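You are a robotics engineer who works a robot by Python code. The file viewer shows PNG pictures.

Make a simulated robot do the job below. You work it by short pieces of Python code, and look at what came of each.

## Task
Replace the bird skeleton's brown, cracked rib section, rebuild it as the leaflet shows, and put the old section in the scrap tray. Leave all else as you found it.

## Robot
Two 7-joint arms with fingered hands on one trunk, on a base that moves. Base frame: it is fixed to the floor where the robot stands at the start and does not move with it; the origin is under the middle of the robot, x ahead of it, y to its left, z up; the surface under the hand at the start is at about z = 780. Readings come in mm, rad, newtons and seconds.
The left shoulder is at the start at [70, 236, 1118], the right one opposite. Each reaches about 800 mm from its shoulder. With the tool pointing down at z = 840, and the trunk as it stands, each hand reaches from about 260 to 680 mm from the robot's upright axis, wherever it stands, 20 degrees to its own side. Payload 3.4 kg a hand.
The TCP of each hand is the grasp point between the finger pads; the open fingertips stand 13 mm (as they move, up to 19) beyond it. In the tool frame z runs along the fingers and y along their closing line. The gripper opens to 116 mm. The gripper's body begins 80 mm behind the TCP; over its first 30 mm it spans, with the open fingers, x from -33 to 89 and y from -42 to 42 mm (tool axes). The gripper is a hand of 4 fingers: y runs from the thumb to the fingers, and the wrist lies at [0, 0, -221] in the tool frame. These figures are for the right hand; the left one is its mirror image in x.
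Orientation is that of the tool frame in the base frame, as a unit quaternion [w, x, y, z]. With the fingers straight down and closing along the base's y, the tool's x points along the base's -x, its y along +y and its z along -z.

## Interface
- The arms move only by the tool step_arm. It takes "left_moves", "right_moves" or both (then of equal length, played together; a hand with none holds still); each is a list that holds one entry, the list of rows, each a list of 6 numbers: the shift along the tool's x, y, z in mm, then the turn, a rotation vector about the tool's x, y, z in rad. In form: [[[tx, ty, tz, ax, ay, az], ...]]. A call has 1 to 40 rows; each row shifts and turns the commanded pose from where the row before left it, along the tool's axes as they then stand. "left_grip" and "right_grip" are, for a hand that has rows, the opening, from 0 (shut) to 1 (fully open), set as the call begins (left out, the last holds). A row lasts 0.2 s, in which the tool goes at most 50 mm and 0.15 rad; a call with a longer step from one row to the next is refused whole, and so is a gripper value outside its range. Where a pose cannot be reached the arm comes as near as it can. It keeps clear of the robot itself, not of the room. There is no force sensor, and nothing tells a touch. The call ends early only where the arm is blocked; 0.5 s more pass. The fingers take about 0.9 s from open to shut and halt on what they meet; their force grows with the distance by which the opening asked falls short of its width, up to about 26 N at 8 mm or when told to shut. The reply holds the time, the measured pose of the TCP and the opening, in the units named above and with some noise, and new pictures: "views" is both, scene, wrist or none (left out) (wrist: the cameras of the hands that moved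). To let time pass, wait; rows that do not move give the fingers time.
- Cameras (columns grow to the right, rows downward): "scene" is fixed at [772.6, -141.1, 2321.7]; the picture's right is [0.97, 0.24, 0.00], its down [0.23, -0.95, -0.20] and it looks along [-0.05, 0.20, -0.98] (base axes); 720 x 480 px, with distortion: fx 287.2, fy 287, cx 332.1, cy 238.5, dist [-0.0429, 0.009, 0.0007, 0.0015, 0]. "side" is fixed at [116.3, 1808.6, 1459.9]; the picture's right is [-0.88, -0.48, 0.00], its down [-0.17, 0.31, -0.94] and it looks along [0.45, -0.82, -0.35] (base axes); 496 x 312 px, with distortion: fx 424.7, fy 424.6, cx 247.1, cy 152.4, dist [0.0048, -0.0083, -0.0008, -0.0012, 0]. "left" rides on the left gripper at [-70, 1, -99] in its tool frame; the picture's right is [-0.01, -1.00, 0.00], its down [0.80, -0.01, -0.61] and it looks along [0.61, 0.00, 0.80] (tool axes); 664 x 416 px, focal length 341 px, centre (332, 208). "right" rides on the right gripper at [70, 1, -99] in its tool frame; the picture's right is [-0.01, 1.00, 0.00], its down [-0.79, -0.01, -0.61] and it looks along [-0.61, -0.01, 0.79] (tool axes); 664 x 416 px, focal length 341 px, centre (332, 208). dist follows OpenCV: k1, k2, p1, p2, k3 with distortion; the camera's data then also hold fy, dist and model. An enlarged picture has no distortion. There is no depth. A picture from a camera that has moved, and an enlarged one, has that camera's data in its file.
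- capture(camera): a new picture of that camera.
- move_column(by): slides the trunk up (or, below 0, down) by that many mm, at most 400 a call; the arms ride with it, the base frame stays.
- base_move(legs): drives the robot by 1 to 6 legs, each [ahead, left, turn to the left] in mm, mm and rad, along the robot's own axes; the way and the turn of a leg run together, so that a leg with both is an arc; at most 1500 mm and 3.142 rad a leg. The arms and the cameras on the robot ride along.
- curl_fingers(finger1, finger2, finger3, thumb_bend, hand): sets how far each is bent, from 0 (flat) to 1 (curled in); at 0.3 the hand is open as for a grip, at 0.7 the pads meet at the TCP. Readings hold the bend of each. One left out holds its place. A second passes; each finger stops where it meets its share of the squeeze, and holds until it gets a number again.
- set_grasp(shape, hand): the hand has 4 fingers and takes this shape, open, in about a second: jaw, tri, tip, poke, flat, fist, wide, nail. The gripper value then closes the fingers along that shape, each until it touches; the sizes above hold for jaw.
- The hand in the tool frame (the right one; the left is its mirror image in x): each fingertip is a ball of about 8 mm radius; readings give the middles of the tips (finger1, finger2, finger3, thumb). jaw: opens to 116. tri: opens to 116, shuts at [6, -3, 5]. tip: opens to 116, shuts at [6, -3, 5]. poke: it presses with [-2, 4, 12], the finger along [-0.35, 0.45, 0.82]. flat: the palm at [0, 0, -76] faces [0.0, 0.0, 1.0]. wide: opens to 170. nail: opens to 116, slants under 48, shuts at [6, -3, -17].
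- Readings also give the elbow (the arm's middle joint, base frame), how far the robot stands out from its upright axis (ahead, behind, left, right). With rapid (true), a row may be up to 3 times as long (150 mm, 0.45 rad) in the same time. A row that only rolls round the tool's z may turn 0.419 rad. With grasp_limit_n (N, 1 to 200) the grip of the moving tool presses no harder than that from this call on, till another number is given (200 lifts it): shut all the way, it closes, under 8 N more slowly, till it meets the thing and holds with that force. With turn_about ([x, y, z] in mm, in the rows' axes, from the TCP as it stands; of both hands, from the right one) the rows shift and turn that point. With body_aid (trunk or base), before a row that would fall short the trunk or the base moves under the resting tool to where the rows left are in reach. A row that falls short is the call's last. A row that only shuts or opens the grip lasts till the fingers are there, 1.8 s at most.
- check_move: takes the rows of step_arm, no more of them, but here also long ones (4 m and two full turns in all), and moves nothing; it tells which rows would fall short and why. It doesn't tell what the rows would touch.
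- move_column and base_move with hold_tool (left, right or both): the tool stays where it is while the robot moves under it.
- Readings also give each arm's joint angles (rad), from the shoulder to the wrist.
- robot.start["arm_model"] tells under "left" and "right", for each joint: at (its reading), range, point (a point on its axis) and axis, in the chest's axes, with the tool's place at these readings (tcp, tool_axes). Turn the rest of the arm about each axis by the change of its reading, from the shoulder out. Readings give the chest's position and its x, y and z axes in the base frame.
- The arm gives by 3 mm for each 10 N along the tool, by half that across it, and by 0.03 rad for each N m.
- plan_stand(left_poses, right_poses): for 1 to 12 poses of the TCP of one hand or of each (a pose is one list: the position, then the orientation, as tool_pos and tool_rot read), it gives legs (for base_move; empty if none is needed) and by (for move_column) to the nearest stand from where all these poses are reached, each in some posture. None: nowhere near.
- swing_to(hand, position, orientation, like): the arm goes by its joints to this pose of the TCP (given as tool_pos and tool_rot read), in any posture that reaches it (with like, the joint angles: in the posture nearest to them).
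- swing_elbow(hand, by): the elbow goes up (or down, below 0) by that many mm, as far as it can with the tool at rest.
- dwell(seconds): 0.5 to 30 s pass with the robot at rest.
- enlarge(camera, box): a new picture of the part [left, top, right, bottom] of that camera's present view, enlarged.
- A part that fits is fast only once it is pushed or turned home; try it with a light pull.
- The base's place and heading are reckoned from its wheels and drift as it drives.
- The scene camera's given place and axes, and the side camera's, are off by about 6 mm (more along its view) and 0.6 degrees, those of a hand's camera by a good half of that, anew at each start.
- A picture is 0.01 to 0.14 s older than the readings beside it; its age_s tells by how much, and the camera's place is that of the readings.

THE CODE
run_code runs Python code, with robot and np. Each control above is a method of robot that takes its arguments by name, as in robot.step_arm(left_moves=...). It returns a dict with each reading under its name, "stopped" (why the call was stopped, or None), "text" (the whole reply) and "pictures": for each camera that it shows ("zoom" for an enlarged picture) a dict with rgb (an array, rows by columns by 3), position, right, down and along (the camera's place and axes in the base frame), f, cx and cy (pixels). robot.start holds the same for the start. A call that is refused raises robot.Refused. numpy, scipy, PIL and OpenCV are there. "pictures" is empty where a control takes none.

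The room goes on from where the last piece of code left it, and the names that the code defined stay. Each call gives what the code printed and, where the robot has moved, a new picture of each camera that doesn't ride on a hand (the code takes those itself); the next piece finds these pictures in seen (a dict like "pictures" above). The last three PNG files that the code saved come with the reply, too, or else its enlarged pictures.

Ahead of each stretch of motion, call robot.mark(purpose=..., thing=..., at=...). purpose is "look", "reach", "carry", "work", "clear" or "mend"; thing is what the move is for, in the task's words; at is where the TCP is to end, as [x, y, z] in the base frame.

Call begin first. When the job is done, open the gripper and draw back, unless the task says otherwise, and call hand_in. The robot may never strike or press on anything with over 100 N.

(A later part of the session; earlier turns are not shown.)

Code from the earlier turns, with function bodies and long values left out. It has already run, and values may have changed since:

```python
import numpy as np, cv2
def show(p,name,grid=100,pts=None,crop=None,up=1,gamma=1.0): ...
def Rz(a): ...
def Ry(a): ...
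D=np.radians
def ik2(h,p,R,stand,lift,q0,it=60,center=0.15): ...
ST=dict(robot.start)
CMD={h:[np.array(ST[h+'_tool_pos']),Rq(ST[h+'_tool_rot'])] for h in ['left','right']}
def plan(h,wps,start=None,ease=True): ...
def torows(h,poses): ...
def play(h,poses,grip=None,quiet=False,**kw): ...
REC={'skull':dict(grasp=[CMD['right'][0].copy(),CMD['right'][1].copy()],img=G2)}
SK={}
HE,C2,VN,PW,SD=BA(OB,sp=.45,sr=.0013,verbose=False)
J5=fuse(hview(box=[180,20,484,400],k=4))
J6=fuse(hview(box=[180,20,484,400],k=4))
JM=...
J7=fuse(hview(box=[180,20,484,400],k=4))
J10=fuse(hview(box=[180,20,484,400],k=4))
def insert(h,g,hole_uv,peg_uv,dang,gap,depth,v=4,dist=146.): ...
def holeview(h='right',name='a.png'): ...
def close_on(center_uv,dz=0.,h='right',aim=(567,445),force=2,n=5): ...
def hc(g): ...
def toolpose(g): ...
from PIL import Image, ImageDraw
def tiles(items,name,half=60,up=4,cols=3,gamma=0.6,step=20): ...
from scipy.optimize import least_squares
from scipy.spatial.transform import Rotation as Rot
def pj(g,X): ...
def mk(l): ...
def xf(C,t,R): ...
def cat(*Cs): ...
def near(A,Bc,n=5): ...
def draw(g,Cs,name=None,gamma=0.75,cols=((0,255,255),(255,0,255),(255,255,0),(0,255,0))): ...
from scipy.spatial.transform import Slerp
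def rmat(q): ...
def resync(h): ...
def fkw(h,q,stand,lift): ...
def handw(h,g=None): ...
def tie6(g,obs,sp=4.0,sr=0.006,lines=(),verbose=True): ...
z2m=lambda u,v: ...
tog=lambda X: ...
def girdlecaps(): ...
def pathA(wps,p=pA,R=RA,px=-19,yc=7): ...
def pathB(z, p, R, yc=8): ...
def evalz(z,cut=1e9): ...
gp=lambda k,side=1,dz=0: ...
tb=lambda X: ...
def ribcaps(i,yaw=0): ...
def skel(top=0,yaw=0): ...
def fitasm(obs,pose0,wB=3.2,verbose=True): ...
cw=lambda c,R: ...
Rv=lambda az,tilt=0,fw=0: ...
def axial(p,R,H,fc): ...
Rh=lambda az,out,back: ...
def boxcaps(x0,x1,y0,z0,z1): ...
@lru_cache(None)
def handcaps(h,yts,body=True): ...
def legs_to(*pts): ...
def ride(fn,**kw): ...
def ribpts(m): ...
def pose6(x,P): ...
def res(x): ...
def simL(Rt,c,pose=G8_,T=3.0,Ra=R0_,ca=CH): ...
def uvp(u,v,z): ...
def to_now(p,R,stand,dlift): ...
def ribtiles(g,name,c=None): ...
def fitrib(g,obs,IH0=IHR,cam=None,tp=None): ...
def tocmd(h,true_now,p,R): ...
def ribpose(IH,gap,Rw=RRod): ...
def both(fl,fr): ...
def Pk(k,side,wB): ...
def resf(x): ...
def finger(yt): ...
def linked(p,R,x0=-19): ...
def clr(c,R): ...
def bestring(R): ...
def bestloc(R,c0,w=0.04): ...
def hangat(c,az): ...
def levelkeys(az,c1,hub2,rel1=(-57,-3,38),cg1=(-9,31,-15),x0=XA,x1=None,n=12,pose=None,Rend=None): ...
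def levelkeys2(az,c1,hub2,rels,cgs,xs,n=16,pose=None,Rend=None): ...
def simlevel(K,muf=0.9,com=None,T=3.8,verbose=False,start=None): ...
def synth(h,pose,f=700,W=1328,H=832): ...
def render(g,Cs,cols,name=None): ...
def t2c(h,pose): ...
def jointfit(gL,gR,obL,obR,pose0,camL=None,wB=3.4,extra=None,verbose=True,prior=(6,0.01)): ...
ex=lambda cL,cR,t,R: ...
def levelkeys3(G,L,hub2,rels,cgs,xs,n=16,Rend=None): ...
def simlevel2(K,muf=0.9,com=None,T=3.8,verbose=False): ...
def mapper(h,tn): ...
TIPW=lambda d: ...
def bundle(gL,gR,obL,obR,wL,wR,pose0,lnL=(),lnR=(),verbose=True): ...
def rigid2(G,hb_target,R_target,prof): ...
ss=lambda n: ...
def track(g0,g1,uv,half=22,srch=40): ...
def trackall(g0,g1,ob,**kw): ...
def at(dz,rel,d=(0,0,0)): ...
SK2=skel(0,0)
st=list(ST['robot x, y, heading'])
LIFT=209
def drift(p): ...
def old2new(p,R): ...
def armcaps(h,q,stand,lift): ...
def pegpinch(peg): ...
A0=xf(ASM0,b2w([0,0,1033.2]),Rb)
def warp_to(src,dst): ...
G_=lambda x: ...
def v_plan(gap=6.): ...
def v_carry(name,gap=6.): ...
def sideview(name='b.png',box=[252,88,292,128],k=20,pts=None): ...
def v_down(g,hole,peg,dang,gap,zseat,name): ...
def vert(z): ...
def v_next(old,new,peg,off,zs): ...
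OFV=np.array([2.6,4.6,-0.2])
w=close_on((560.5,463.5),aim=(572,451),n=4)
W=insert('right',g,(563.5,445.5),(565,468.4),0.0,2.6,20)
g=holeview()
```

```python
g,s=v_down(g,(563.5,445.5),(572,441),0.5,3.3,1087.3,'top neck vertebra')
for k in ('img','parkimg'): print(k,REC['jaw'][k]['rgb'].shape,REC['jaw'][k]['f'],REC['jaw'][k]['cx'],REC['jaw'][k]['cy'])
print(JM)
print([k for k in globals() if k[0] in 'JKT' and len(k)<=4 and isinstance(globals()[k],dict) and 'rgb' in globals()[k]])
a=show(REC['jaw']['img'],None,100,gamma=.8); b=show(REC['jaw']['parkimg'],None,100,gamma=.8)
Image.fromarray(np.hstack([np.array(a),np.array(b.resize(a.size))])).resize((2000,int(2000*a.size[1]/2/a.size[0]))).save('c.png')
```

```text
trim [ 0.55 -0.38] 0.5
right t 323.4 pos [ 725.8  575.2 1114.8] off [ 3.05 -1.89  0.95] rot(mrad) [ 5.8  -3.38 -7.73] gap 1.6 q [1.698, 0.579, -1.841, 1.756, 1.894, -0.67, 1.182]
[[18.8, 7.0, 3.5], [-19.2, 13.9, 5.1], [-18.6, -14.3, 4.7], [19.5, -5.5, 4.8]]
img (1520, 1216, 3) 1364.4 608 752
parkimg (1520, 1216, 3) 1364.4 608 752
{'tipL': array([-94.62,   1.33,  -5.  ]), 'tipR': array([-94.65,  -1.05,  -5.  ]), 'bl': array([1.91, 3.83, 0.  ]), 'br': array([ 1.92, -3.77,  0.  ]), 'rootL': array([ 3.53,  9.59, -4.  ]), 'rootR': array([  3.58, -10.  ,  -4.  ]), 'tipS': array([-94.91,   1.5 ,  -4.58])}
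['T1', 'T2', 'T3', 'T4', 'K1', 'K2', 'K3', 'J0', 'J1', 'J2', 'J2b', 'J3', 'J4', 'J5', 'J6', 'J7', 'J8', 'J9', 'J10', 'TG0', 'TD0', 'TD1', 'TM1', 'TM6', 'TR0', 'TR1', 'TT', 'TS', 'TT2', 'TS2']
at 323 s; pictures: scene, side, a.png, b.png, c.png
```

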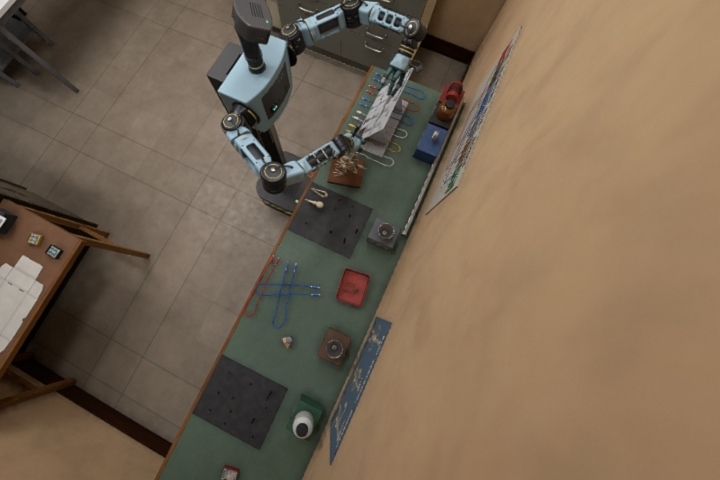

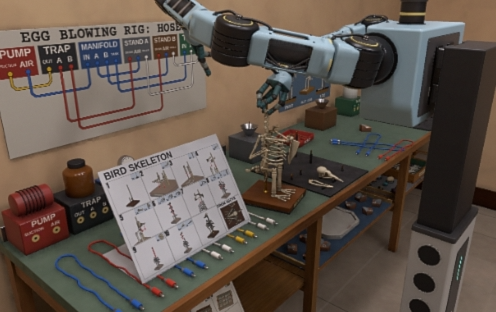

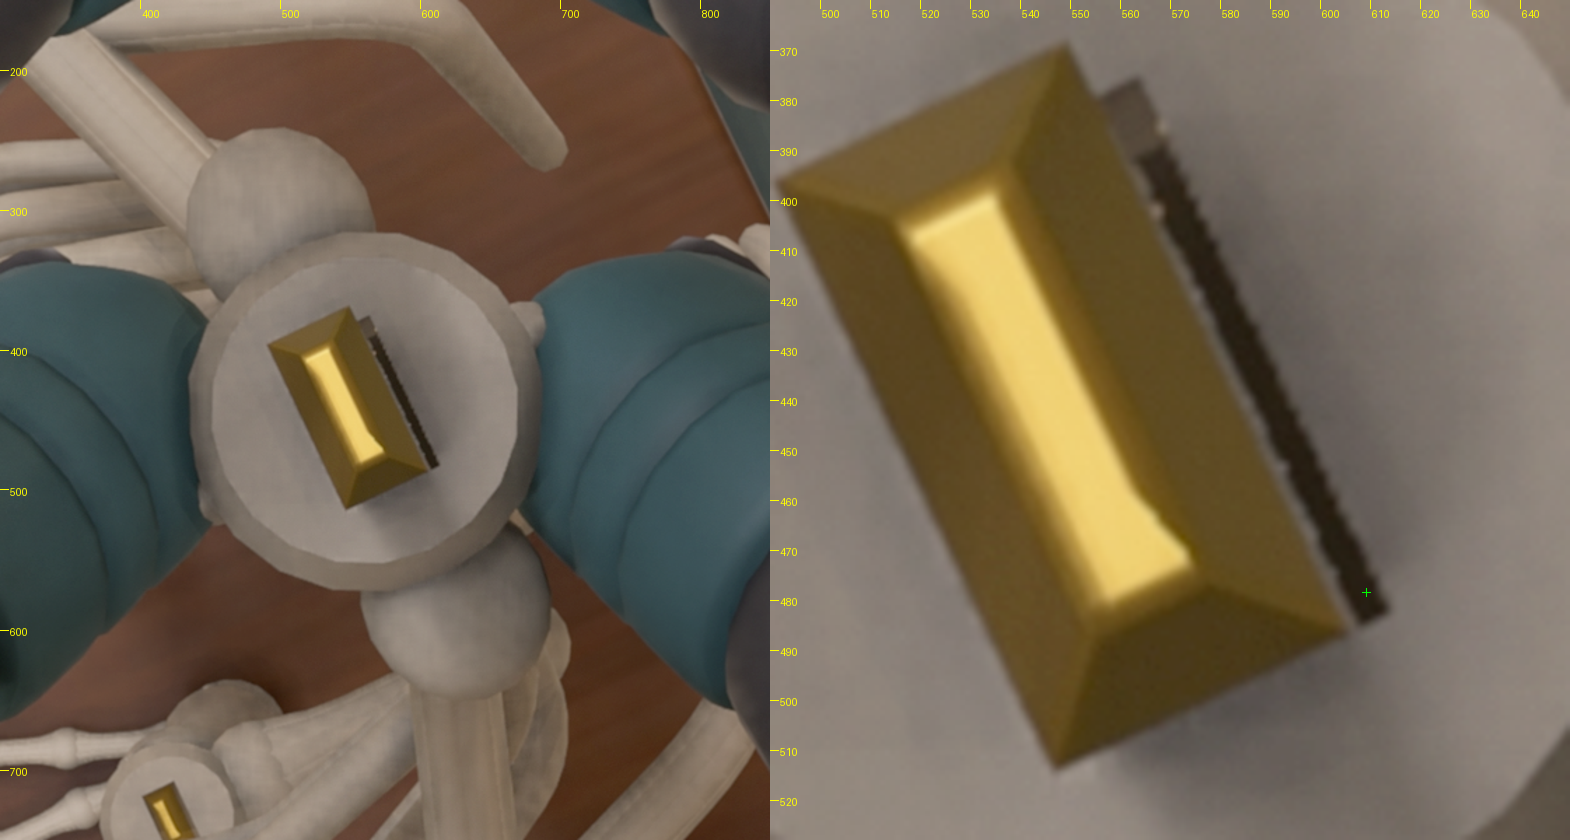

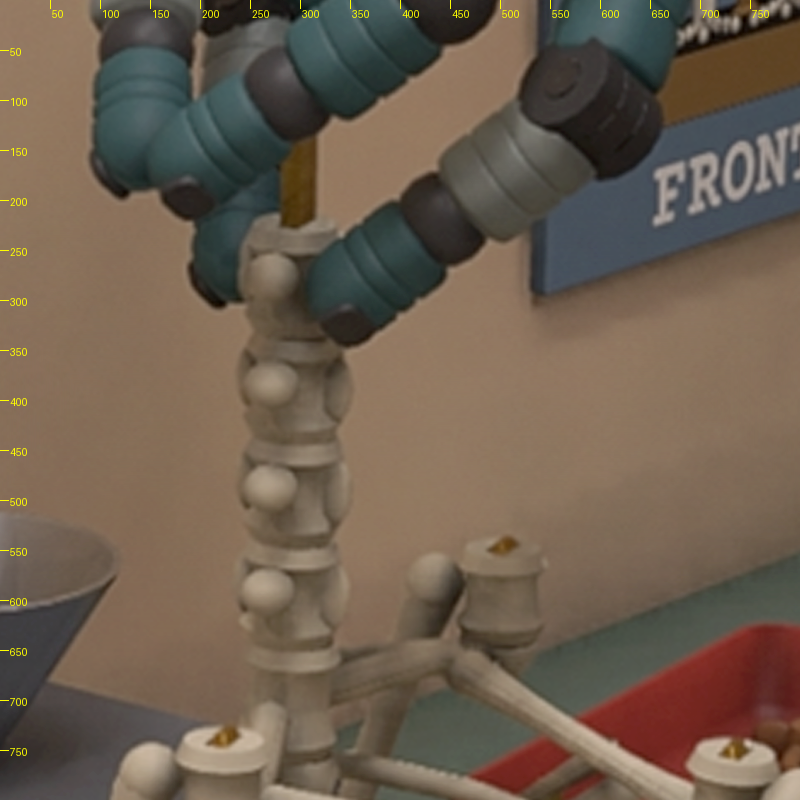

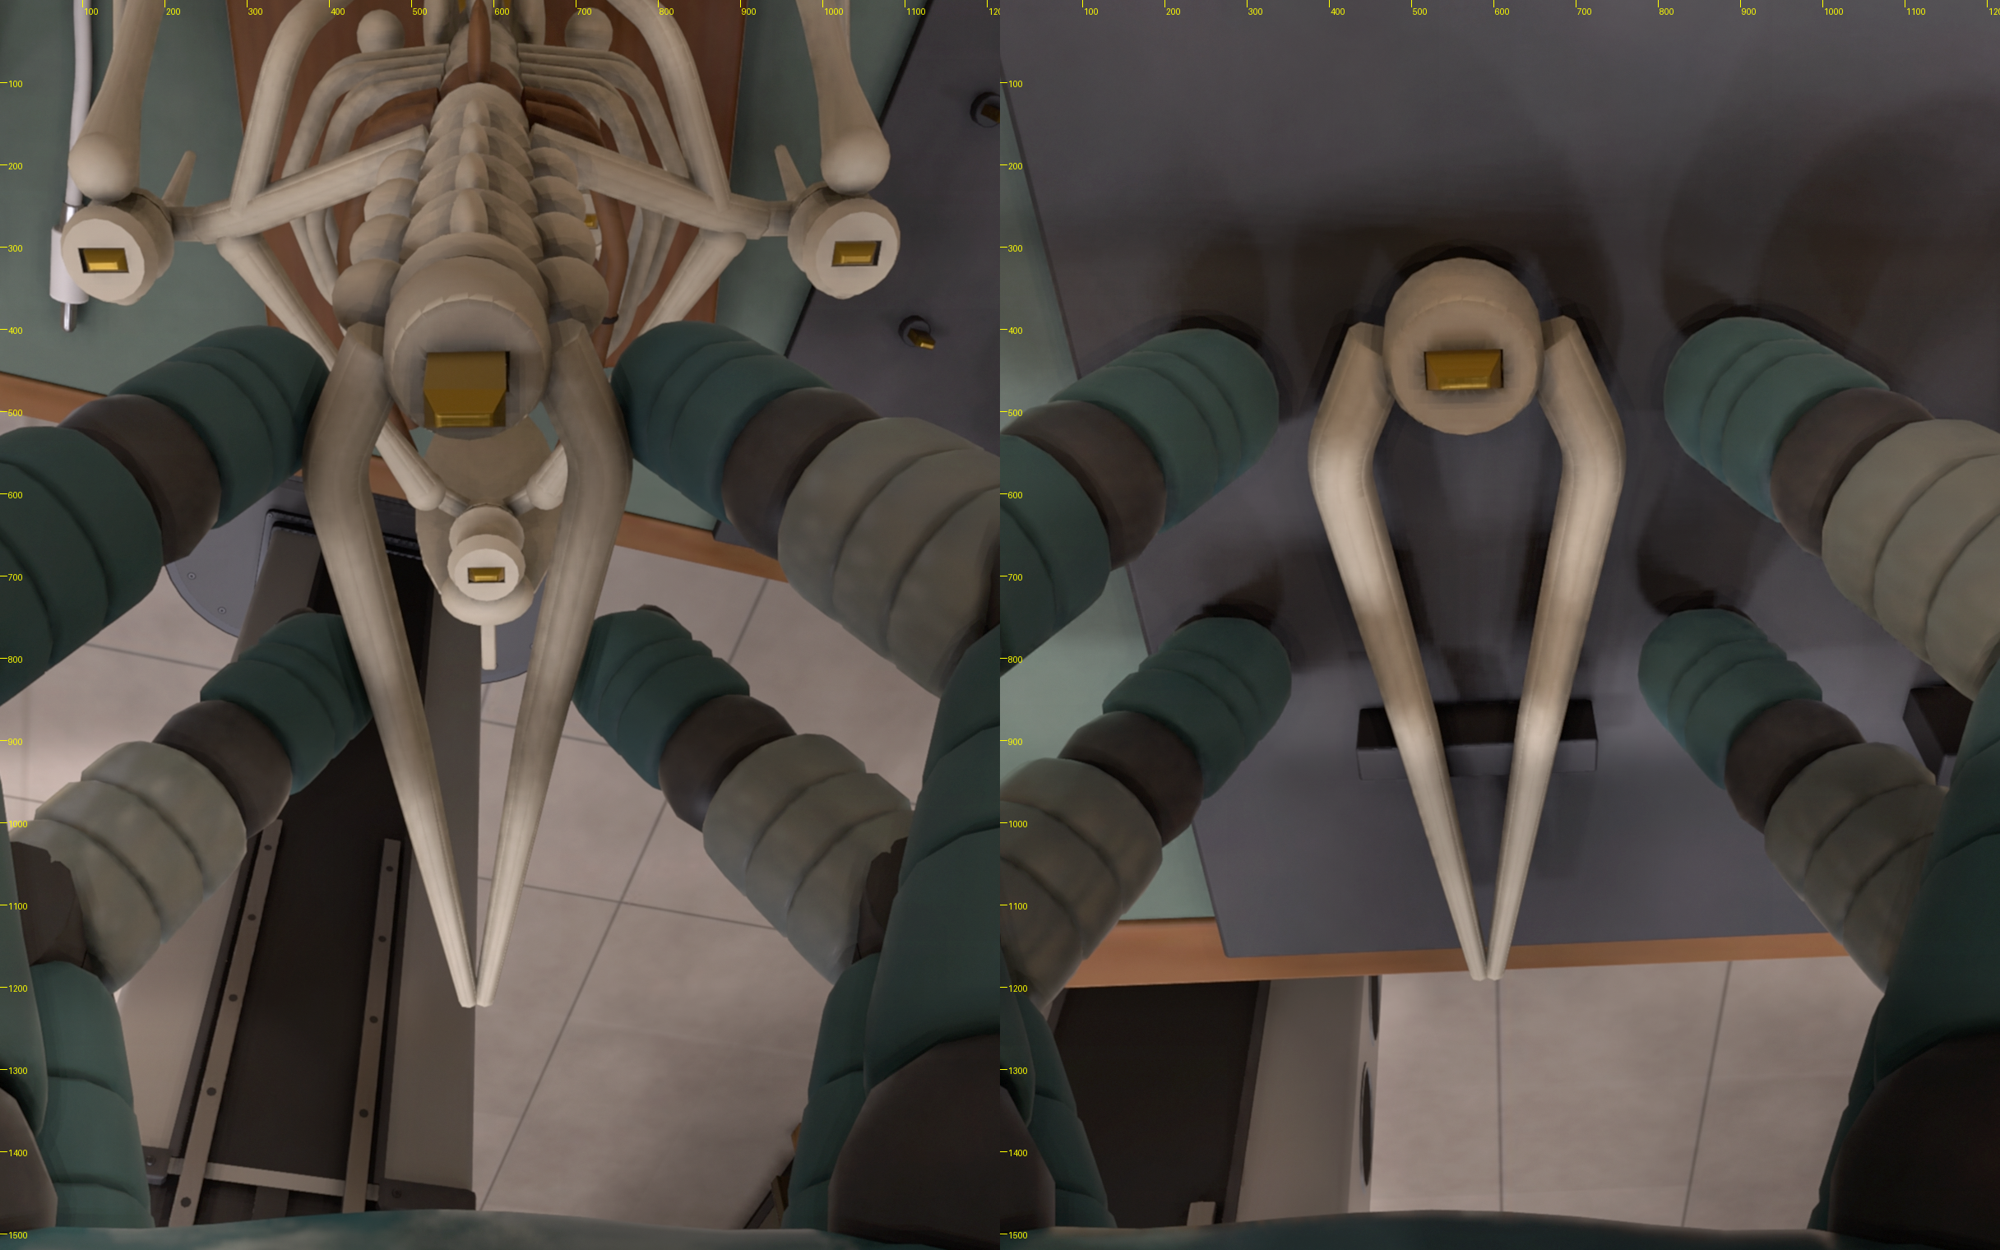

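```python
ims=[]
for k in ['J0','J1','J2','J2b','J3','J4','J5','J6','J7','J8','J9','J10']:
    g=globals()[k]; print(k,g['rgb'].shape,g.get('t'),g['cp'].round(1) if 'cp' in g else None,g['cR'][2].round(3) if 'cR' in g else None)
    im=Image.fromarray((255*(g['rgb']/255.)**.8).astype(np.uint8)).resize((480,600)); ImageDraw.Draw(im).text((5,5),k,fill=(0,255,255)); ims.append(np.array(im))
Image.fromarray(np.vstack([np.hstack(ims[i:i+4]) for i in (0,4,8)])).save('a.png')
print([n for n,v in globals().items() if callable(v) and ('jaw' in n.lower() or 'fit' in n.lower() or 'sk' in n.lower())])
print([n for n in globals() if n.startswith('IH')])
```

```text
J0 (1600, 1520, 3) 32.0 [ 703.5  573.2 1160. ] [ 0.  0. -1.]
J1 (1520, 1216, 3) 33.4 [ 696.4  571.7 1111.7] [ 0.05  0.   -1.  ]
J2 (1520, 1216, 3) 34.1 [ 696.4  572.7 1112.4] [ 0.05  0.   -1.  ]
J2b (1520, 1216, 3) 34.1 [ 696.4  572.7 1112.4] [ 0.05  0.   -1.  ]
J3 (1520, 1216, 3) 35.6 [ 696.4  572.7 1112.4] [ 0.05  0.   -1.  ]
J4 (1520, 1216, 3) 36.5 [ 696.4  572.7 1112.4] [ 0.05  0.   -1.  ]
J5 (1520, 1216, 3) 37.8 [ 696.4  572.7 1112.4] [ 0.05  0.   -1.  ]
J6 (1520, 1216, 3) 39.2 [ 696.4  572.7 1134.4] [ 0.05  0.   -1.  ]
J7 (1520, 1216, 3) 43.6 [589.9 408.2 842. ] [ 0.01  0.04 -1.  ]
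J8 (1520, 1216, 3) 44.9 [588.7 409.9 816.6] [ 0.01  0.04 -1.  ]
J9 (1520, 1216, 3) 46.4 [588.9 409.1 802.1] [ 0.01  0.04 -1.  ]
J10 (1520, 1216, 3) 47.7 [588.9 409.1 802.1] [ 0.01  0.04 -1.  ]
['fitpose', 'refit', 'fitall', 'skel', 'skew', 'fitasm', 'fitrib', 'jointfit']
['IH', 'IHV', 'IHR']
at 323 s; pictures: a.png
```

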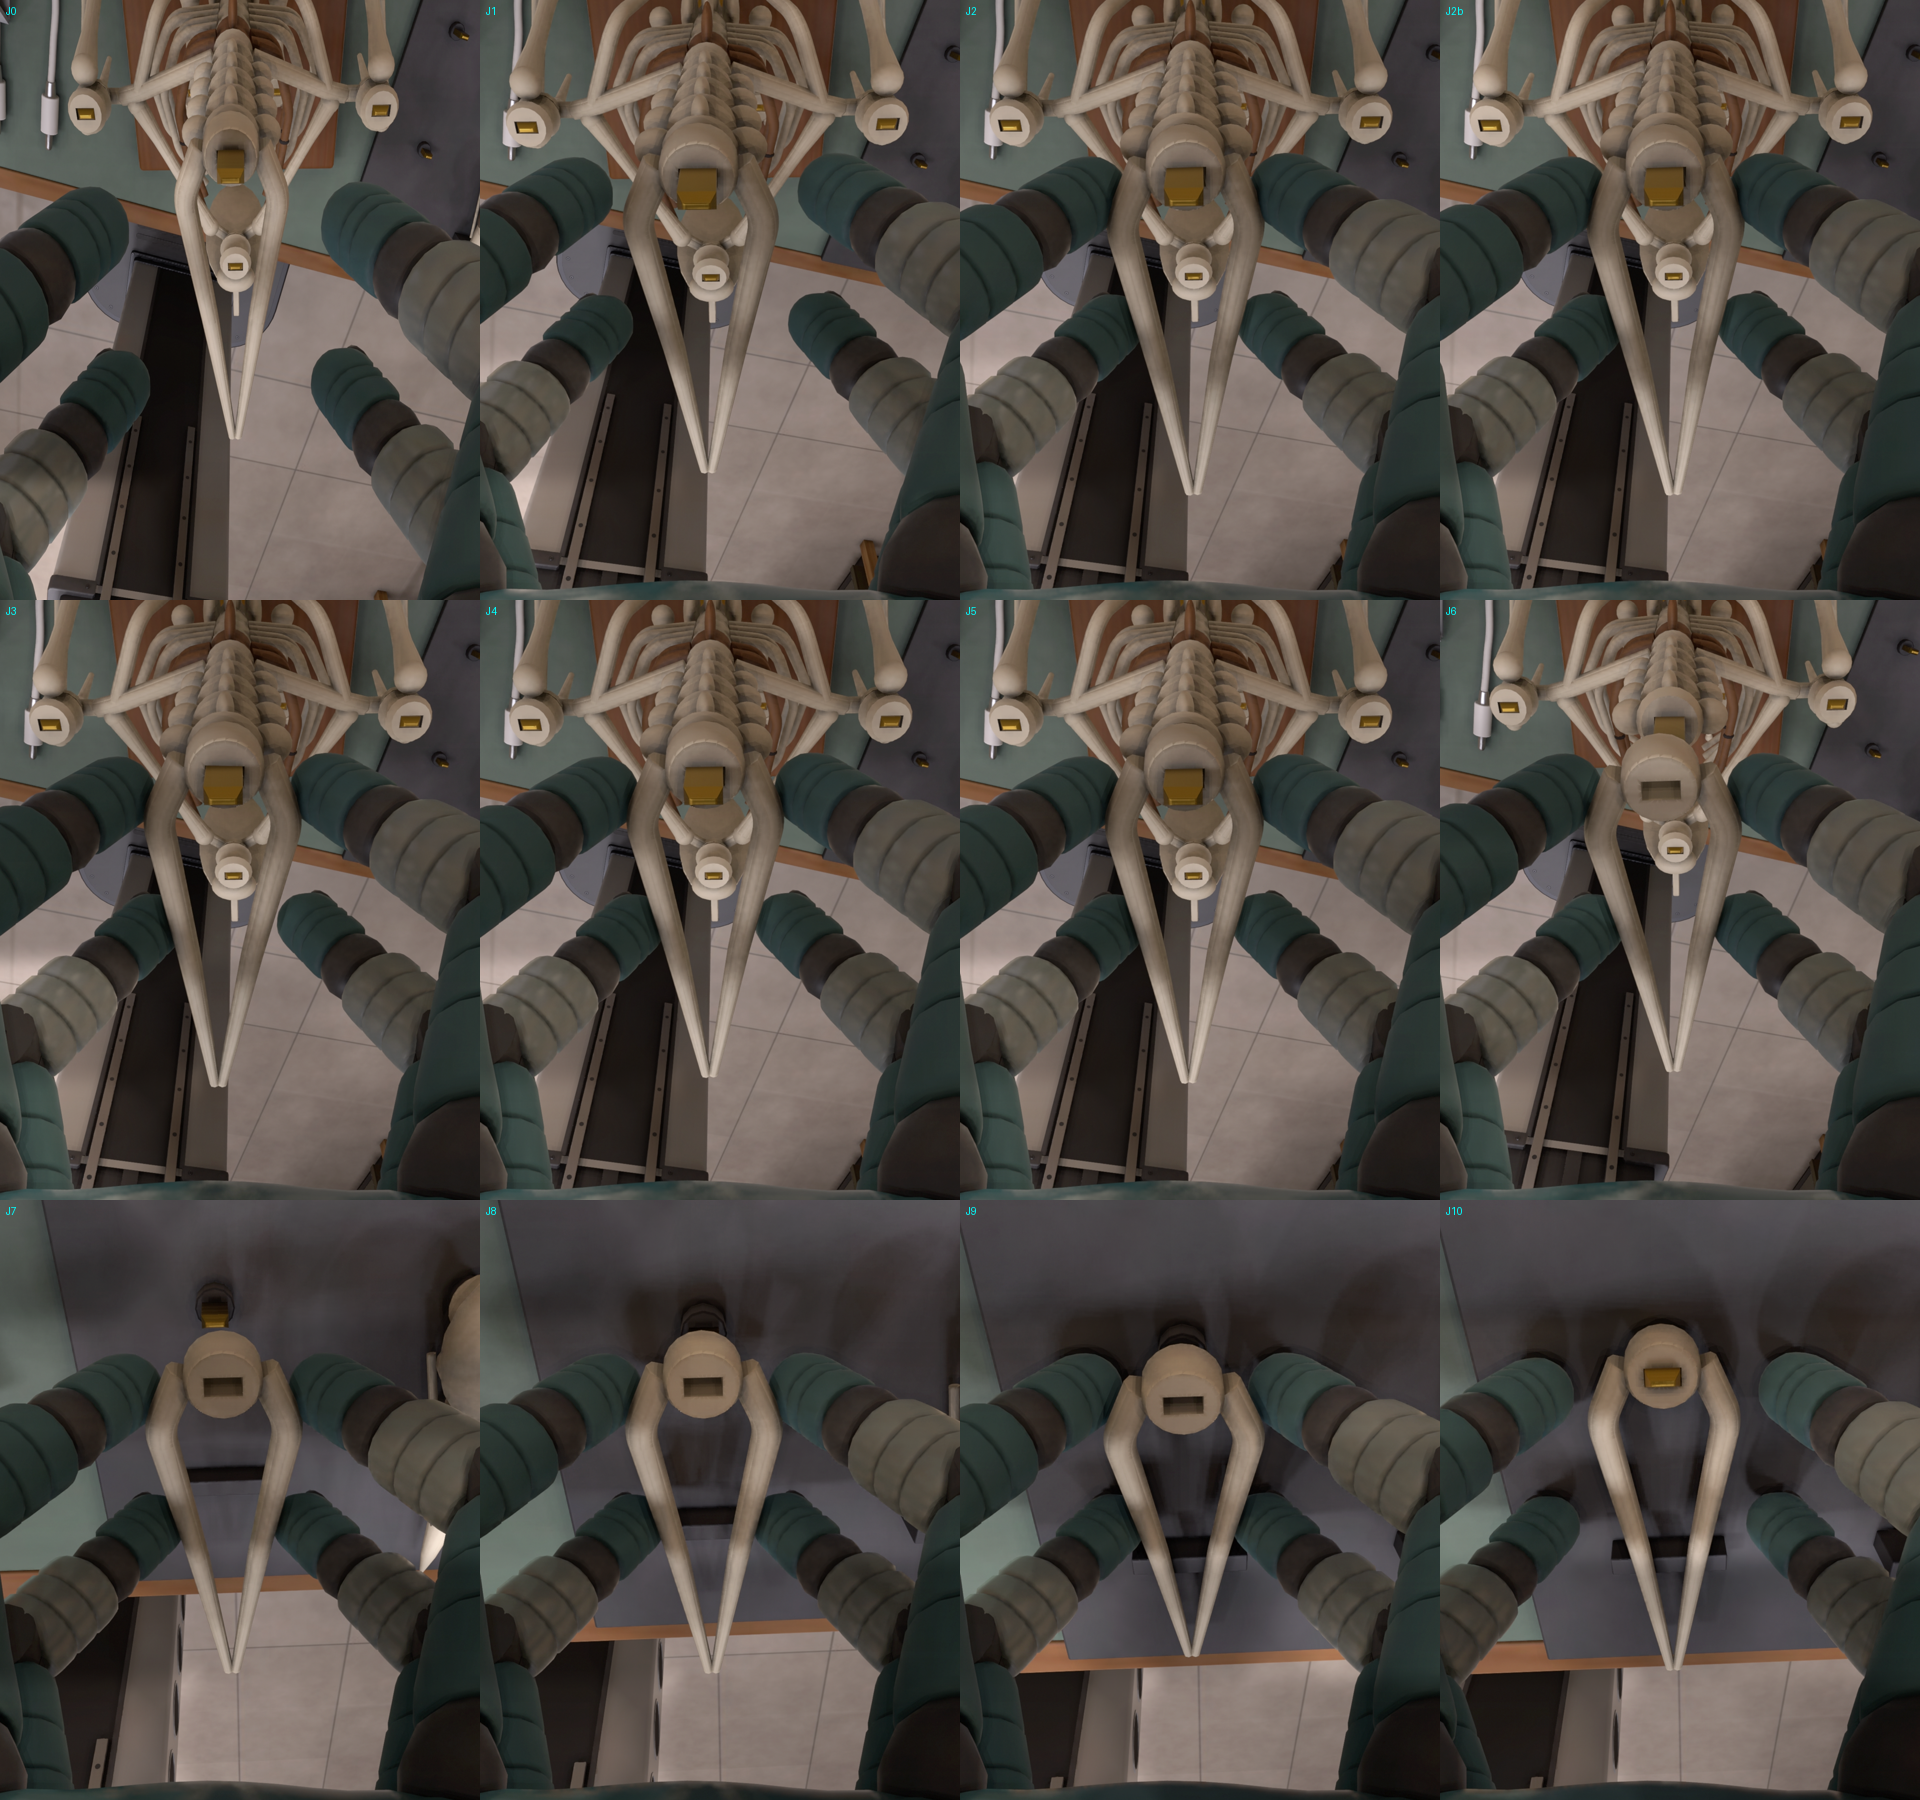

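```python
a=show(J7,None,100,gamma=.8); b=show(J10,None,100,gamma=.8)
Image.fromarray(np.hstack([np.array(a),np.array(b)])).crop((0,250,2432,1300)).resize((2000,863)).save('a.png')
tiles([(J7,565,470,'h'),(J7,586,1190,'tip'),(J7,438,412,'rootL'),(J7,688,408,'rootR'),(J10,565,450,'h'),(J10,595,1182,'tip'),(J10,440,397,'rootL'),(J10,683,392,'rootR')],'b.png',half=60,up=4,step=10,gamma=.8,cols=4)
```

```text
at 323 s; pictures: a.png, b.png
```

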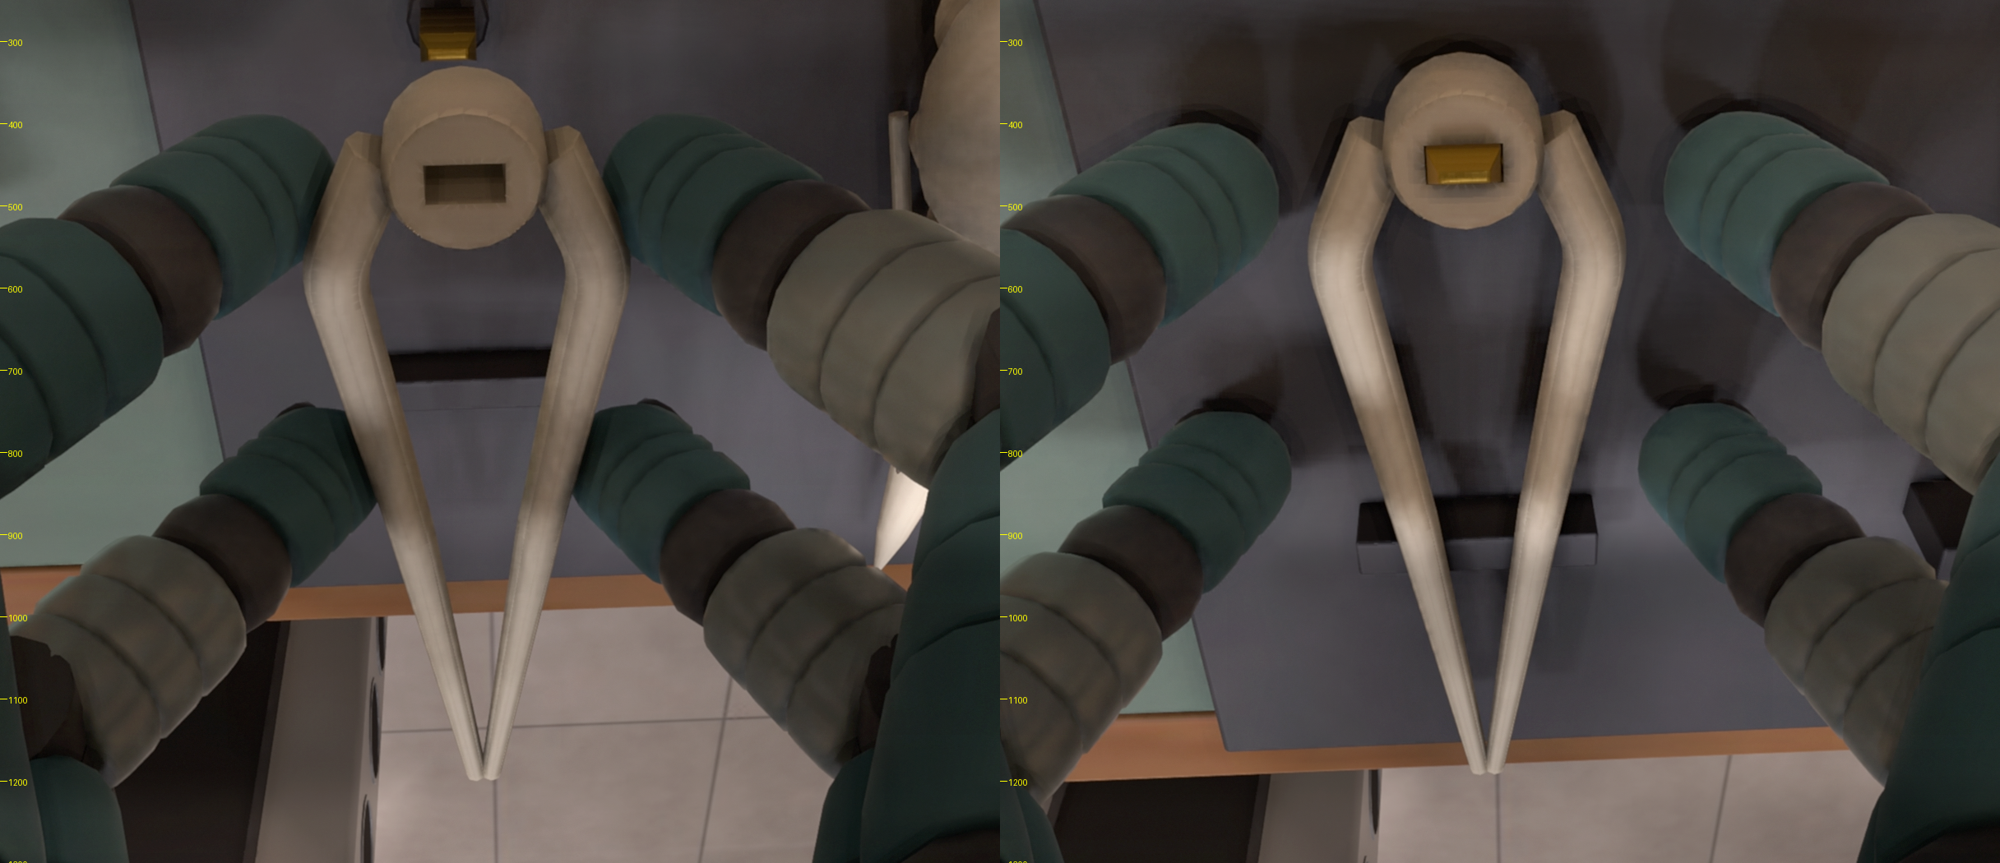

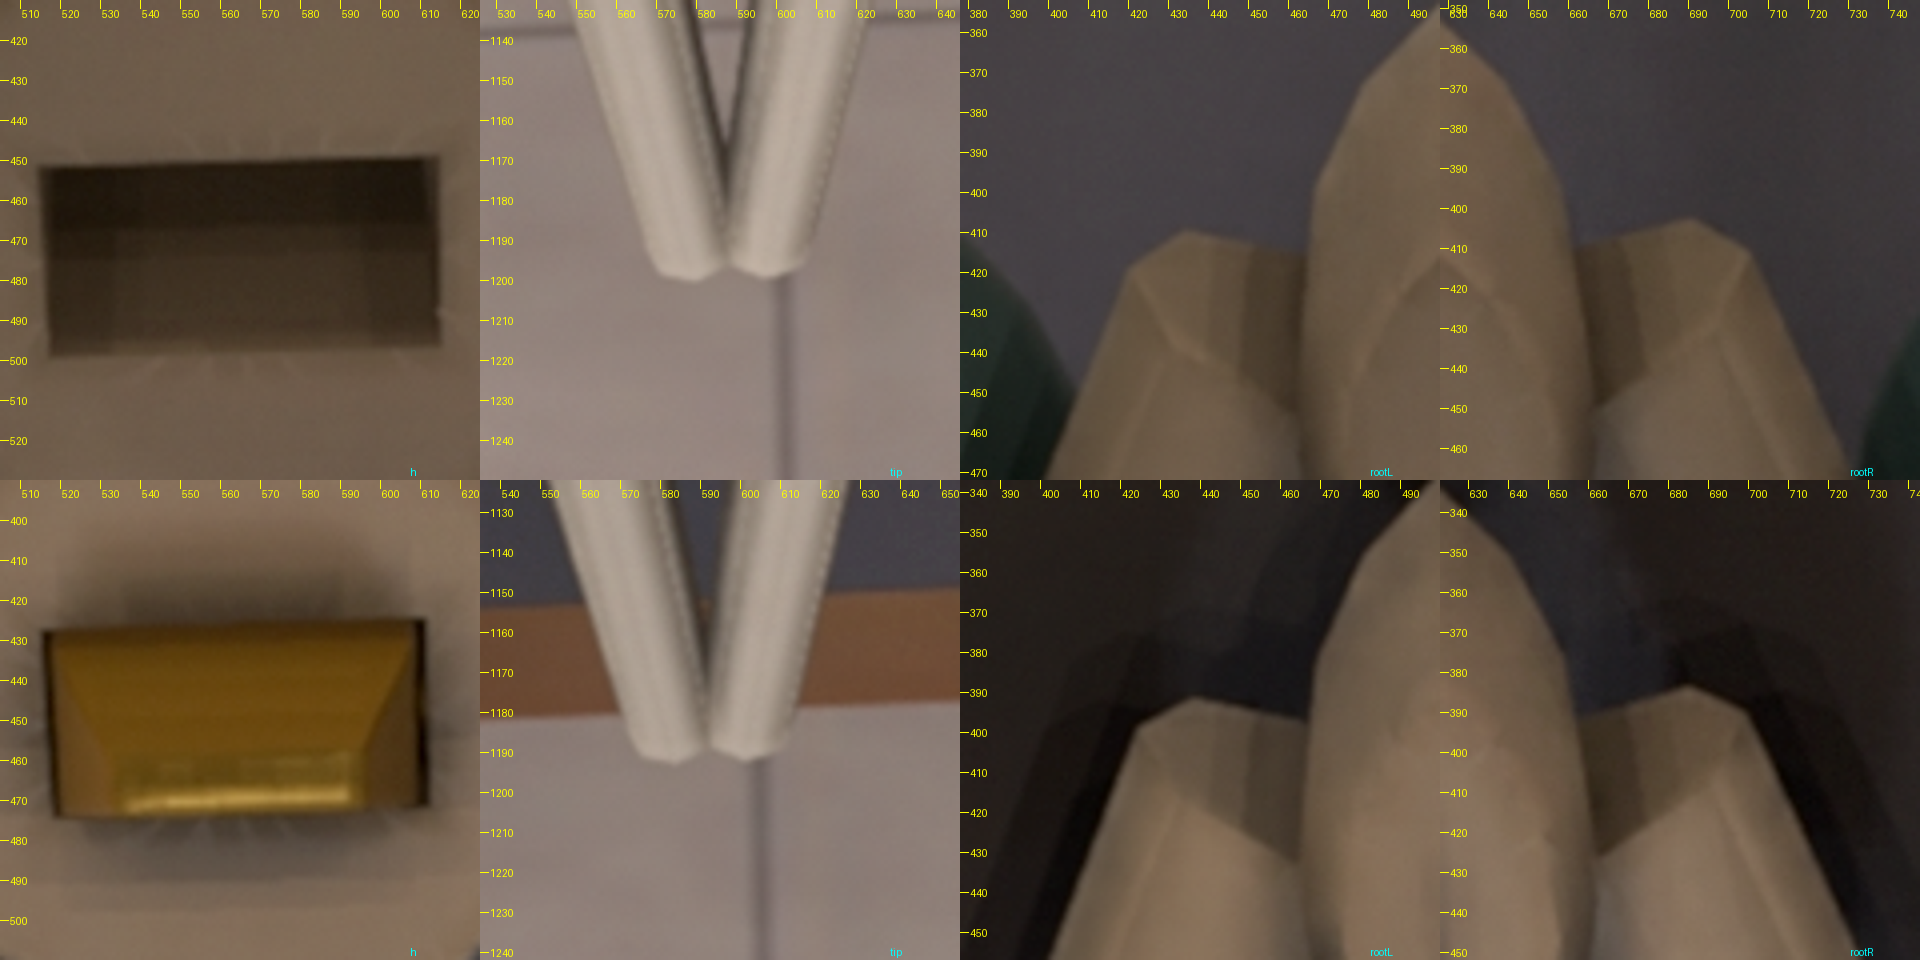

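```python
JP=dict(JM,bl=np.array([2,3.8,0.]),br=np.array([2,-3.8,0.]),fl=np.array([-2,3.8,0.]),fr=np.array([-2,-3.8,0.]))
def fitjaw(g,obs,cam=None,tp=None,IH0=None):
    c=cam or hc(g); p,R=tp or toolpose(g); IH0=IH0 or (np.array([25,0,-3.]),np.diag([1.,-1,-1]))
    def res(x):
        t=IH0[0]+x[:3]; Q=Rot.from_rotvec(x[3:]).as_matrix()@IH0[1]
        return np.r_[np.concatenate([(pj(c,p+R@(t+Q@JP[k]))-uv)/(0.7 if k[0] in 'bf' else 2) for k,uv in obs.items()]),x[3]/0.02]
    s=least_squares(res,np.zeros(6),x_scale='jac'); t=IH0[0]+s.x[:3]; Q=Rot.from_rotvec(s.x[3:]).as_matrix()@IH0[1]
    print('res',s.fun.round(1),'\n hub top in tool',t.round(2),'rot',np.degrees(s.x[3:]).round(2),'sd',(np.sqrt(np.diag(np.linalg.inv(s.jac.T@s.jac)))*[1,1,1,57,57,57]).round(2))
    return t,Q
IJ7=fitjaw(J7,dict(bl=(514.5,451.5),br=(615,448.7),fl=(517,499),fr=(615.5,496.5),tipL=(578,1197),tipR=(597,1196),rootL=(436,409.5),rootR=(686,403)))
IJ10=fitjaw(J10,dict(bl=(515.5,427.5),br=(611.5,424.5),fl=(518,474.7),fr=(612.3,471.5),tipL=(582,1190),tipR=(602,1189),rootL=(438,391),rootR=(684,383.5)))
p10,R10=toolpose(J10); print('parked jaw hub top',p10+R10@IJ10[0],(R10@IJ10[1]).round(3),'yaw',np.degrees(np.arctan2((R10@IJ10[1])[1,0],(R10@IJ10[1])[0,0])))
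JAW=mk([((0,0,-5),(0,0,-5.1),7.3,'jhub')]+[c for s in (1,-1) for c in [((1.5,9*s,-4.5),(-10,12*s,-4.5),3,'j0'),((-10,12*s,-4.5),(-44,7.7*s,-4.7),2.8,'j1'),((-44,7.7*s,-4.7),(-94,1.2*s,-5),1.8,'j2')]])
p7,R7=toolpose(J7)
draw(hc(J7),[xf(JAW,p7+R7@IJ7[0],R7@IJ7[1]),xf(handcaps('right',(20.2,21.1,17.2,18.7),False),p7,R7)],'a.png')
print(near(xf(JAW,*IJ7),handcaps('right',(20.2,21.1,17.2,18.7),False),8))
```

```text
res [-0.4 -1.1 -0.5 -1.2 -0.1  0.8 -0.5  0.3 -0.2 -0.2  0.2 -0.1  1.4  2.1  2.9  1.5  2. ] 
 hub top in tool [24.7  -0.52 -4.1 ] rot [ 2.26 -1.82 -0.08] sd [0.25 0.03 0.52 0.59 0.24 0.1 ]
res [-0.9 -0.9 -0.  -1.1 -0.4  0.6  0.1  0.7  0.1 -0.2 -0.1 -0.1  2.4  1.3  1.   0.9  1.8] 
 hub top in tool [24.47 -0.72  0.78] rot [ 2.01 -4.1  -0.47] sd [0.26 0.03 0.56 0.64 0.26 0.1 ]
parked jaw hub top [613.4  403.85 801.64] [[ 0.98  0.2   0.06]
 [-0.2   0.98 -0.01]
 [-0.06 -0.    1.  ]] yaw -11.770803813106351
[('j0', 'tip+x+y', -0.3), ('j0', 'tip+x-y', -0.3), ('j1', 'tip+x+y', 0.1), ('j1', 'tip+x-y', 0.1), ('j1', 'tip-x+y', 0.6), ('j1', 'tip-x-y', 1.1), ('j2', 'tip-x+y', 1.7), ('j2', 'tip-x-y', 2.3)]
at 323 s; pictures: a.png
```

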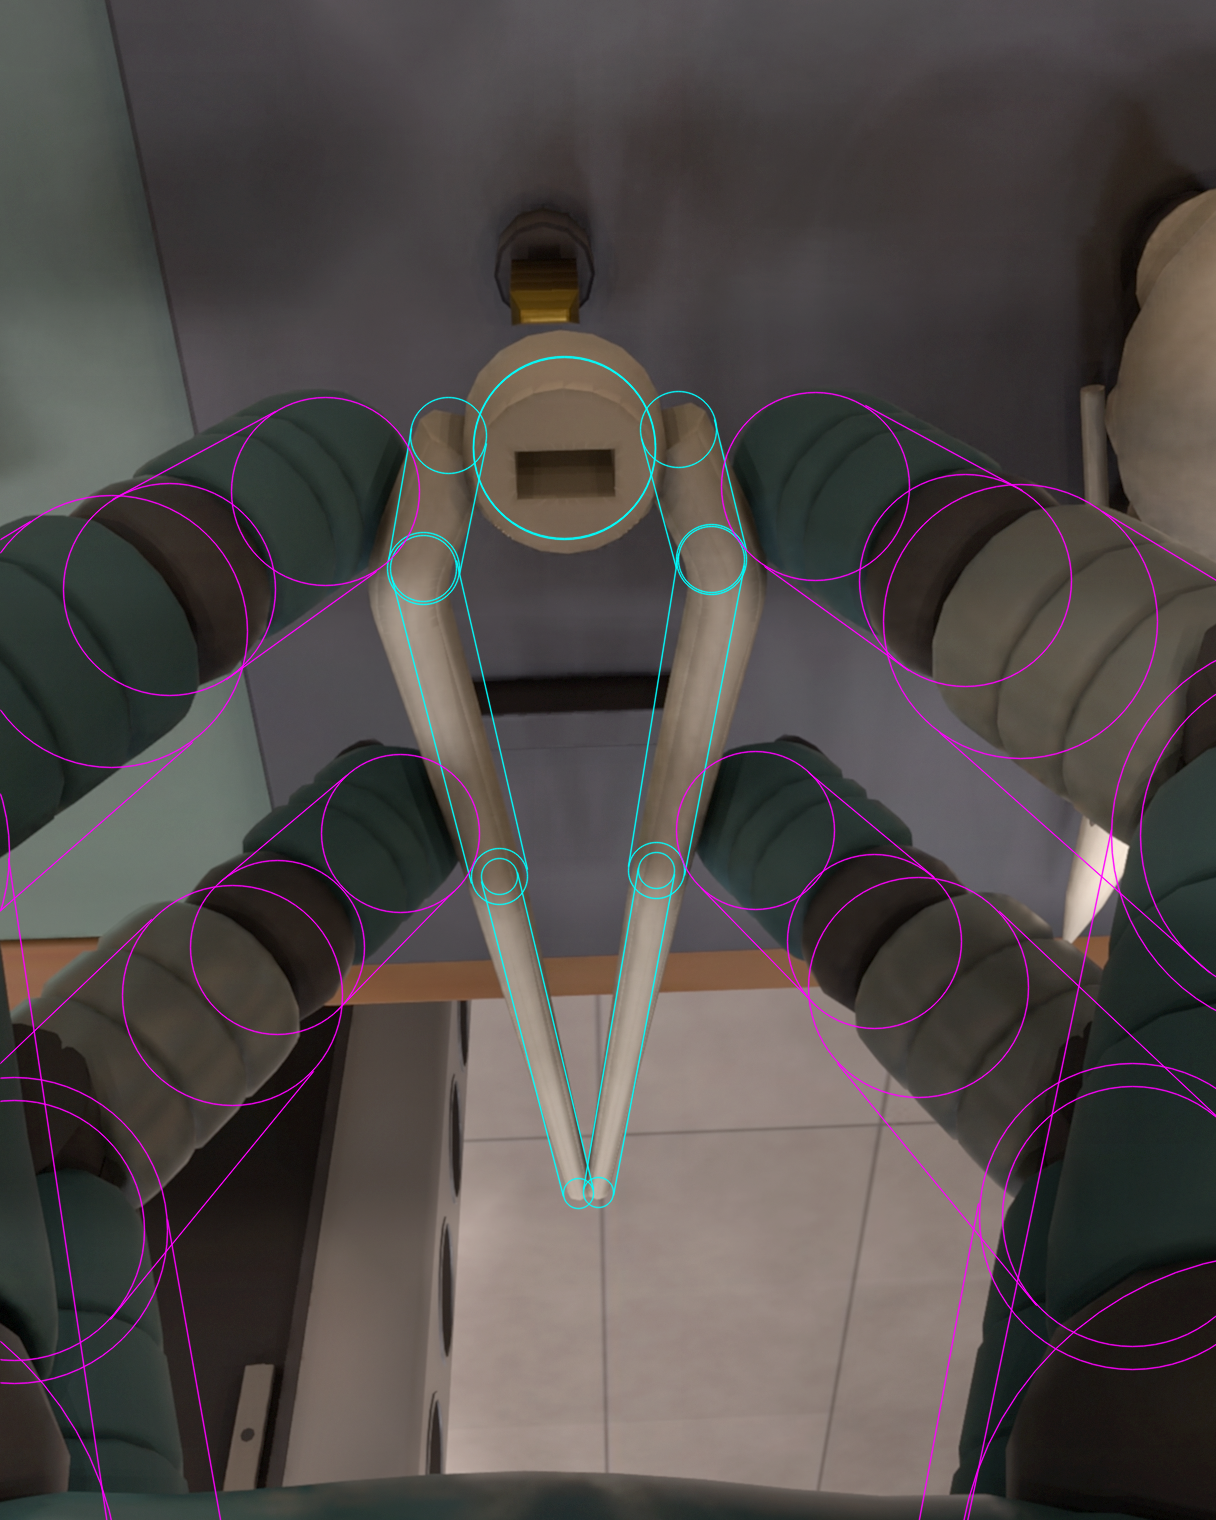

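```python
print(SK)
BIRD=cat(A0,SK2,*[vert(z) for z in (1042.2,1060.3,1078.4,1096.4)])
pj_,Rj_=old2new(*REC['jaw']['park']); pj_=pj_+[-1.5,0.5,0]
Rj_=Rz(D(-12.4)-0.0148+D(0.3))@np.diag([1.,-1,-1])@Ry(D(-0.5)); print(Rj_,REC['jaw']['park'][1])
c,R=CMD['right']; back=-R[:,2]*[1,1,0]; back/=np.linalg.norm(back); sl=Slerp([0,1],Rot.from_matrix([R,Rj_]))
P=plan('right',[(c+back*16+[0,0,5],R,10,8),(c+back*62+[0,0,18],sl(.08).as_matrix(),24,30),(np.array([620,420,1050.]),sl(.65).as_matrix(),38,70),(pj_+[0,0,80],Rj_,36,30),(pj_+[0,0,22],Rj_,16)])
print(len(P),[near(xf(handcaps('right',(27.5,)*4),a+OFV,b),BIRD,1)[0][2] for a,b in P])
print(robot.check_move(right_moves=[torows('right',P)])['text'])
q=np.array(ST['right_joint angles'])
for p,R_ in P[::3]+P[-1:]:
    q,e,m,el=ik2('right',p,R_,st,LIFT,q,12,center=0.03); print(p.round(),q.round(2),round(e,1),round(m,2))
```

```text
{'jb': array([-12.46,  12.86,   6.33]), 'jf': array([-50.31,   5.54,  11.95]), 'nos': array([-60.83,   4.5 ,  15.81]), 'eye': array([-29.16,   9.18,  23.23]), 'cran': array([-2.1 ,  0.14, 28.35]), 'beak': array([-98.33,  -0.18,   7.87])}
[[ 0.97 -0.22 -0.01]
 [-0.22 -0.97  0.  ]
 [-0.01  0.   -1.  ]] [[ 0.98 -0.22  0.  ]
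 [-0.22 -0.98 -0.04]
 [ 0.01  0.04 -1.  ]]
20 [11.6, 15.1, 17.7, 30.0, 40.1, 51.9, 64.4, 67.5, 66.0, 67.7, 70.4, 70.4, 72.1, 72.4, 78.3, 82.6, 88.5, 92.1, 94.2, 95.9]
every row is in reach
right fingertips at the last pose, as now bent (base frame): [[605.0, 391.0, 819.0], [566.0, 393.0, 818.0], [573.0, 420.0, 818.0], [608.0, 404.0, 818.0]]
[ 719.  569. 1117.] [ 1.67  0.61 -1.82  1.78  1.86 -0.69  1.19] 0.0 0.73
[ 698.  522. 1127.] [ 1.73  0.76 -1.84  1.91  1.82 -0.75  1.32] 0.0 0.6
[ 665.  477. 1097.] [ 1.81  0.86 -1.96  2.07  1.62 -0.82  1.82] 0.0 0.45
[ 632.  437. 1055.] [ 1.81  0.88 -2.04  2.13  1.47 -0.95  2.26] 0.0 0.38
[603. 412. 969.] [ 1.64  0.81 -2.12  2.05  1.31 -0.99  2.63] 0.0 0.38
[586. 404. 881.] [ 1.42  0.67 -2.13  1.83  1.26 -0.98  2.85] 0.0 0.15
[585. 403. 835.] [ 1.28  0.62 -2.11  1.69  1.19 -0.93  2.83] 0.0 0.17
[585. 403. 824.] [ 1.23  0.62 -2.07  1.66  1.16 -0.94  2.81] 0.0 0.19
at 323 s; pictures: scene, side
```

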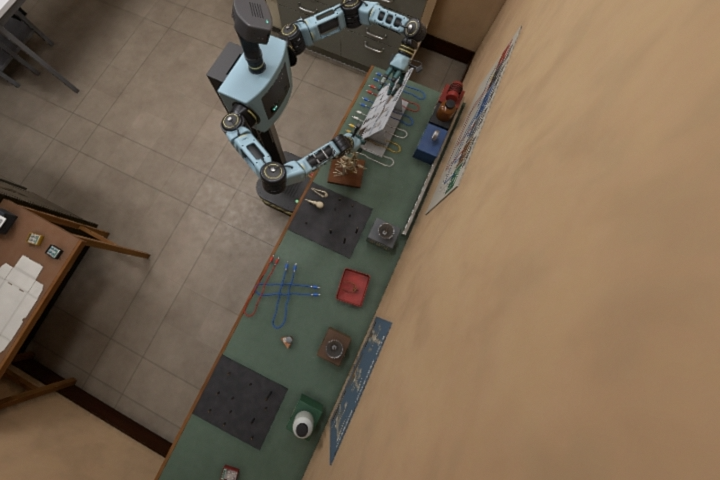

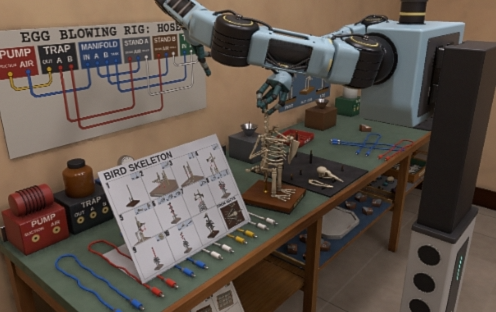

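```python
import inspect
for i,(p,R) in enumerate(P):
    print(i,np.round(p,1),np.round(R[:,2],2),np.round(R[:,0],2))
print(ST.keys() if isinstance(ST,dict) else type(ST))
from PIL import Image
ims=[J6['rgb'],J7['rgb'],J10['rgb'],J5['rgb']]
print([i.shape for i in ims])
Image.fromarray(np.hstack([np.array(Image.fromarray(i).resize((608,760))) for i in ims])).save('a.png')
```

```text
0 [ 719.2  568.7 1116.7] [ 0.25  0.6  -0.76] [0.3  0.7  0.65]
1 [ 715.4  559.7 1119.6] [ 0.25  0.6  -0.76] [0.3  0.7  0.65]
2 [ 708.1  542.4 1125. ] [ 0.26  0.58 -0.77] [0.35 0.69 0.63]
3 [ 698.2  522.2 1126.6] [ 0.27  0.55 -0.79] [0.41 0.68 0.61]
4 [ 689.6  508.9 1121.7] [ 0.28  0.5  -0.82] [0.49 0.65 0.57]
5 [ 677.2  492.7 1109.5] [ 0.29  0.45 -0.85] [0.6  0.61 0.52]
6 [ 665.1  477.3 1096.9] [ 0.28  0.39 -0.88] [0.7  0.55 0.46]
7 [ 653.   461.9 1084.2] [ 0.27  0.33 -0.91] [0.78 0.47 0.4 ]
8 [ 641.8  448.2 1070.2] [ 0.25  0.27 -0.93] [0.86 0.39 0.34]
9 [ 631.8  436.6 1054.6] [ 0.22  0.21 -0.95] [0.92 0.29 0.27]
10 [ 621.9  426.1 1034.6] [ 0.18  0.16 -0.97] [0.96 0.2  0.21]
11 [ 610.8  416.4 1003. ] [ 0.15  0.12 -0.98] [0.98 0.1  0.16]
12 [603.  411.9 969.3] [ 0.11  0.08 -0.99] [0.99 0.01 0.11]
13 [595.8 408.5 935.3] [ 0.06  0.05 -1.  ] [ 0.99 -0.08  0.06]
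14 [589.1 405.4 902.8] [ 0.02  0.02 -1.  ] [ 0.99 -0.17  0.02]
15 [586.1 403.9 881.2] [-0.01  0.   -1.  ] [ 0.97 -0.22 -0.01]
16 [584.9 403.4 865.8] [-0.01  0.   -1.  ] [ 0.97 -0.22 -0.01]
17 [584.6 403.2 850.2] [-0.01  0.   -1.  ] [ 0.97 -0.22 -0.01]
18 [584.6 403.2 834.7] [-0.01  0.   -1.  ] [ 0.97 -0.22 -0.01]
19 [584.6 403.2 824.1] [-0.01  0.   -1.  ] [ 0.97 -0.22 -0.01]
dict_keys(['stopped', 'text', 't', 'left_tool_pos', 'left_tool_rot', 'left_finger_gap', 'left_shape', 'left_bend', 'left_fingertips', 'left_joint angles', 'left_elbow', 'right_tool_pos', 'right_tool_rot', 'right_finger_gap', 'right_shape', 'right_bend', 'right_fingertips', 'right_joint angles', 'right_elbow', 'trunk travel left (down, up)', 'robot x, y, heading', 'stands out', 'chest position', 'chest axes', 'pictures', 'arm_model', "right joints allow a turn about the tool's z of", "left joints allow a turn about the tool's z of"])
[(1520, 1216, 3), (1520, 1216, 3), (1520, 1216, 3), (1520, 1216, 3)]
at 323 s; pictures: none, as the robot has not moved
```

View /tmp/a.png

```text
The path /tmp/a.png does not exist. Please provide a valid path.
```

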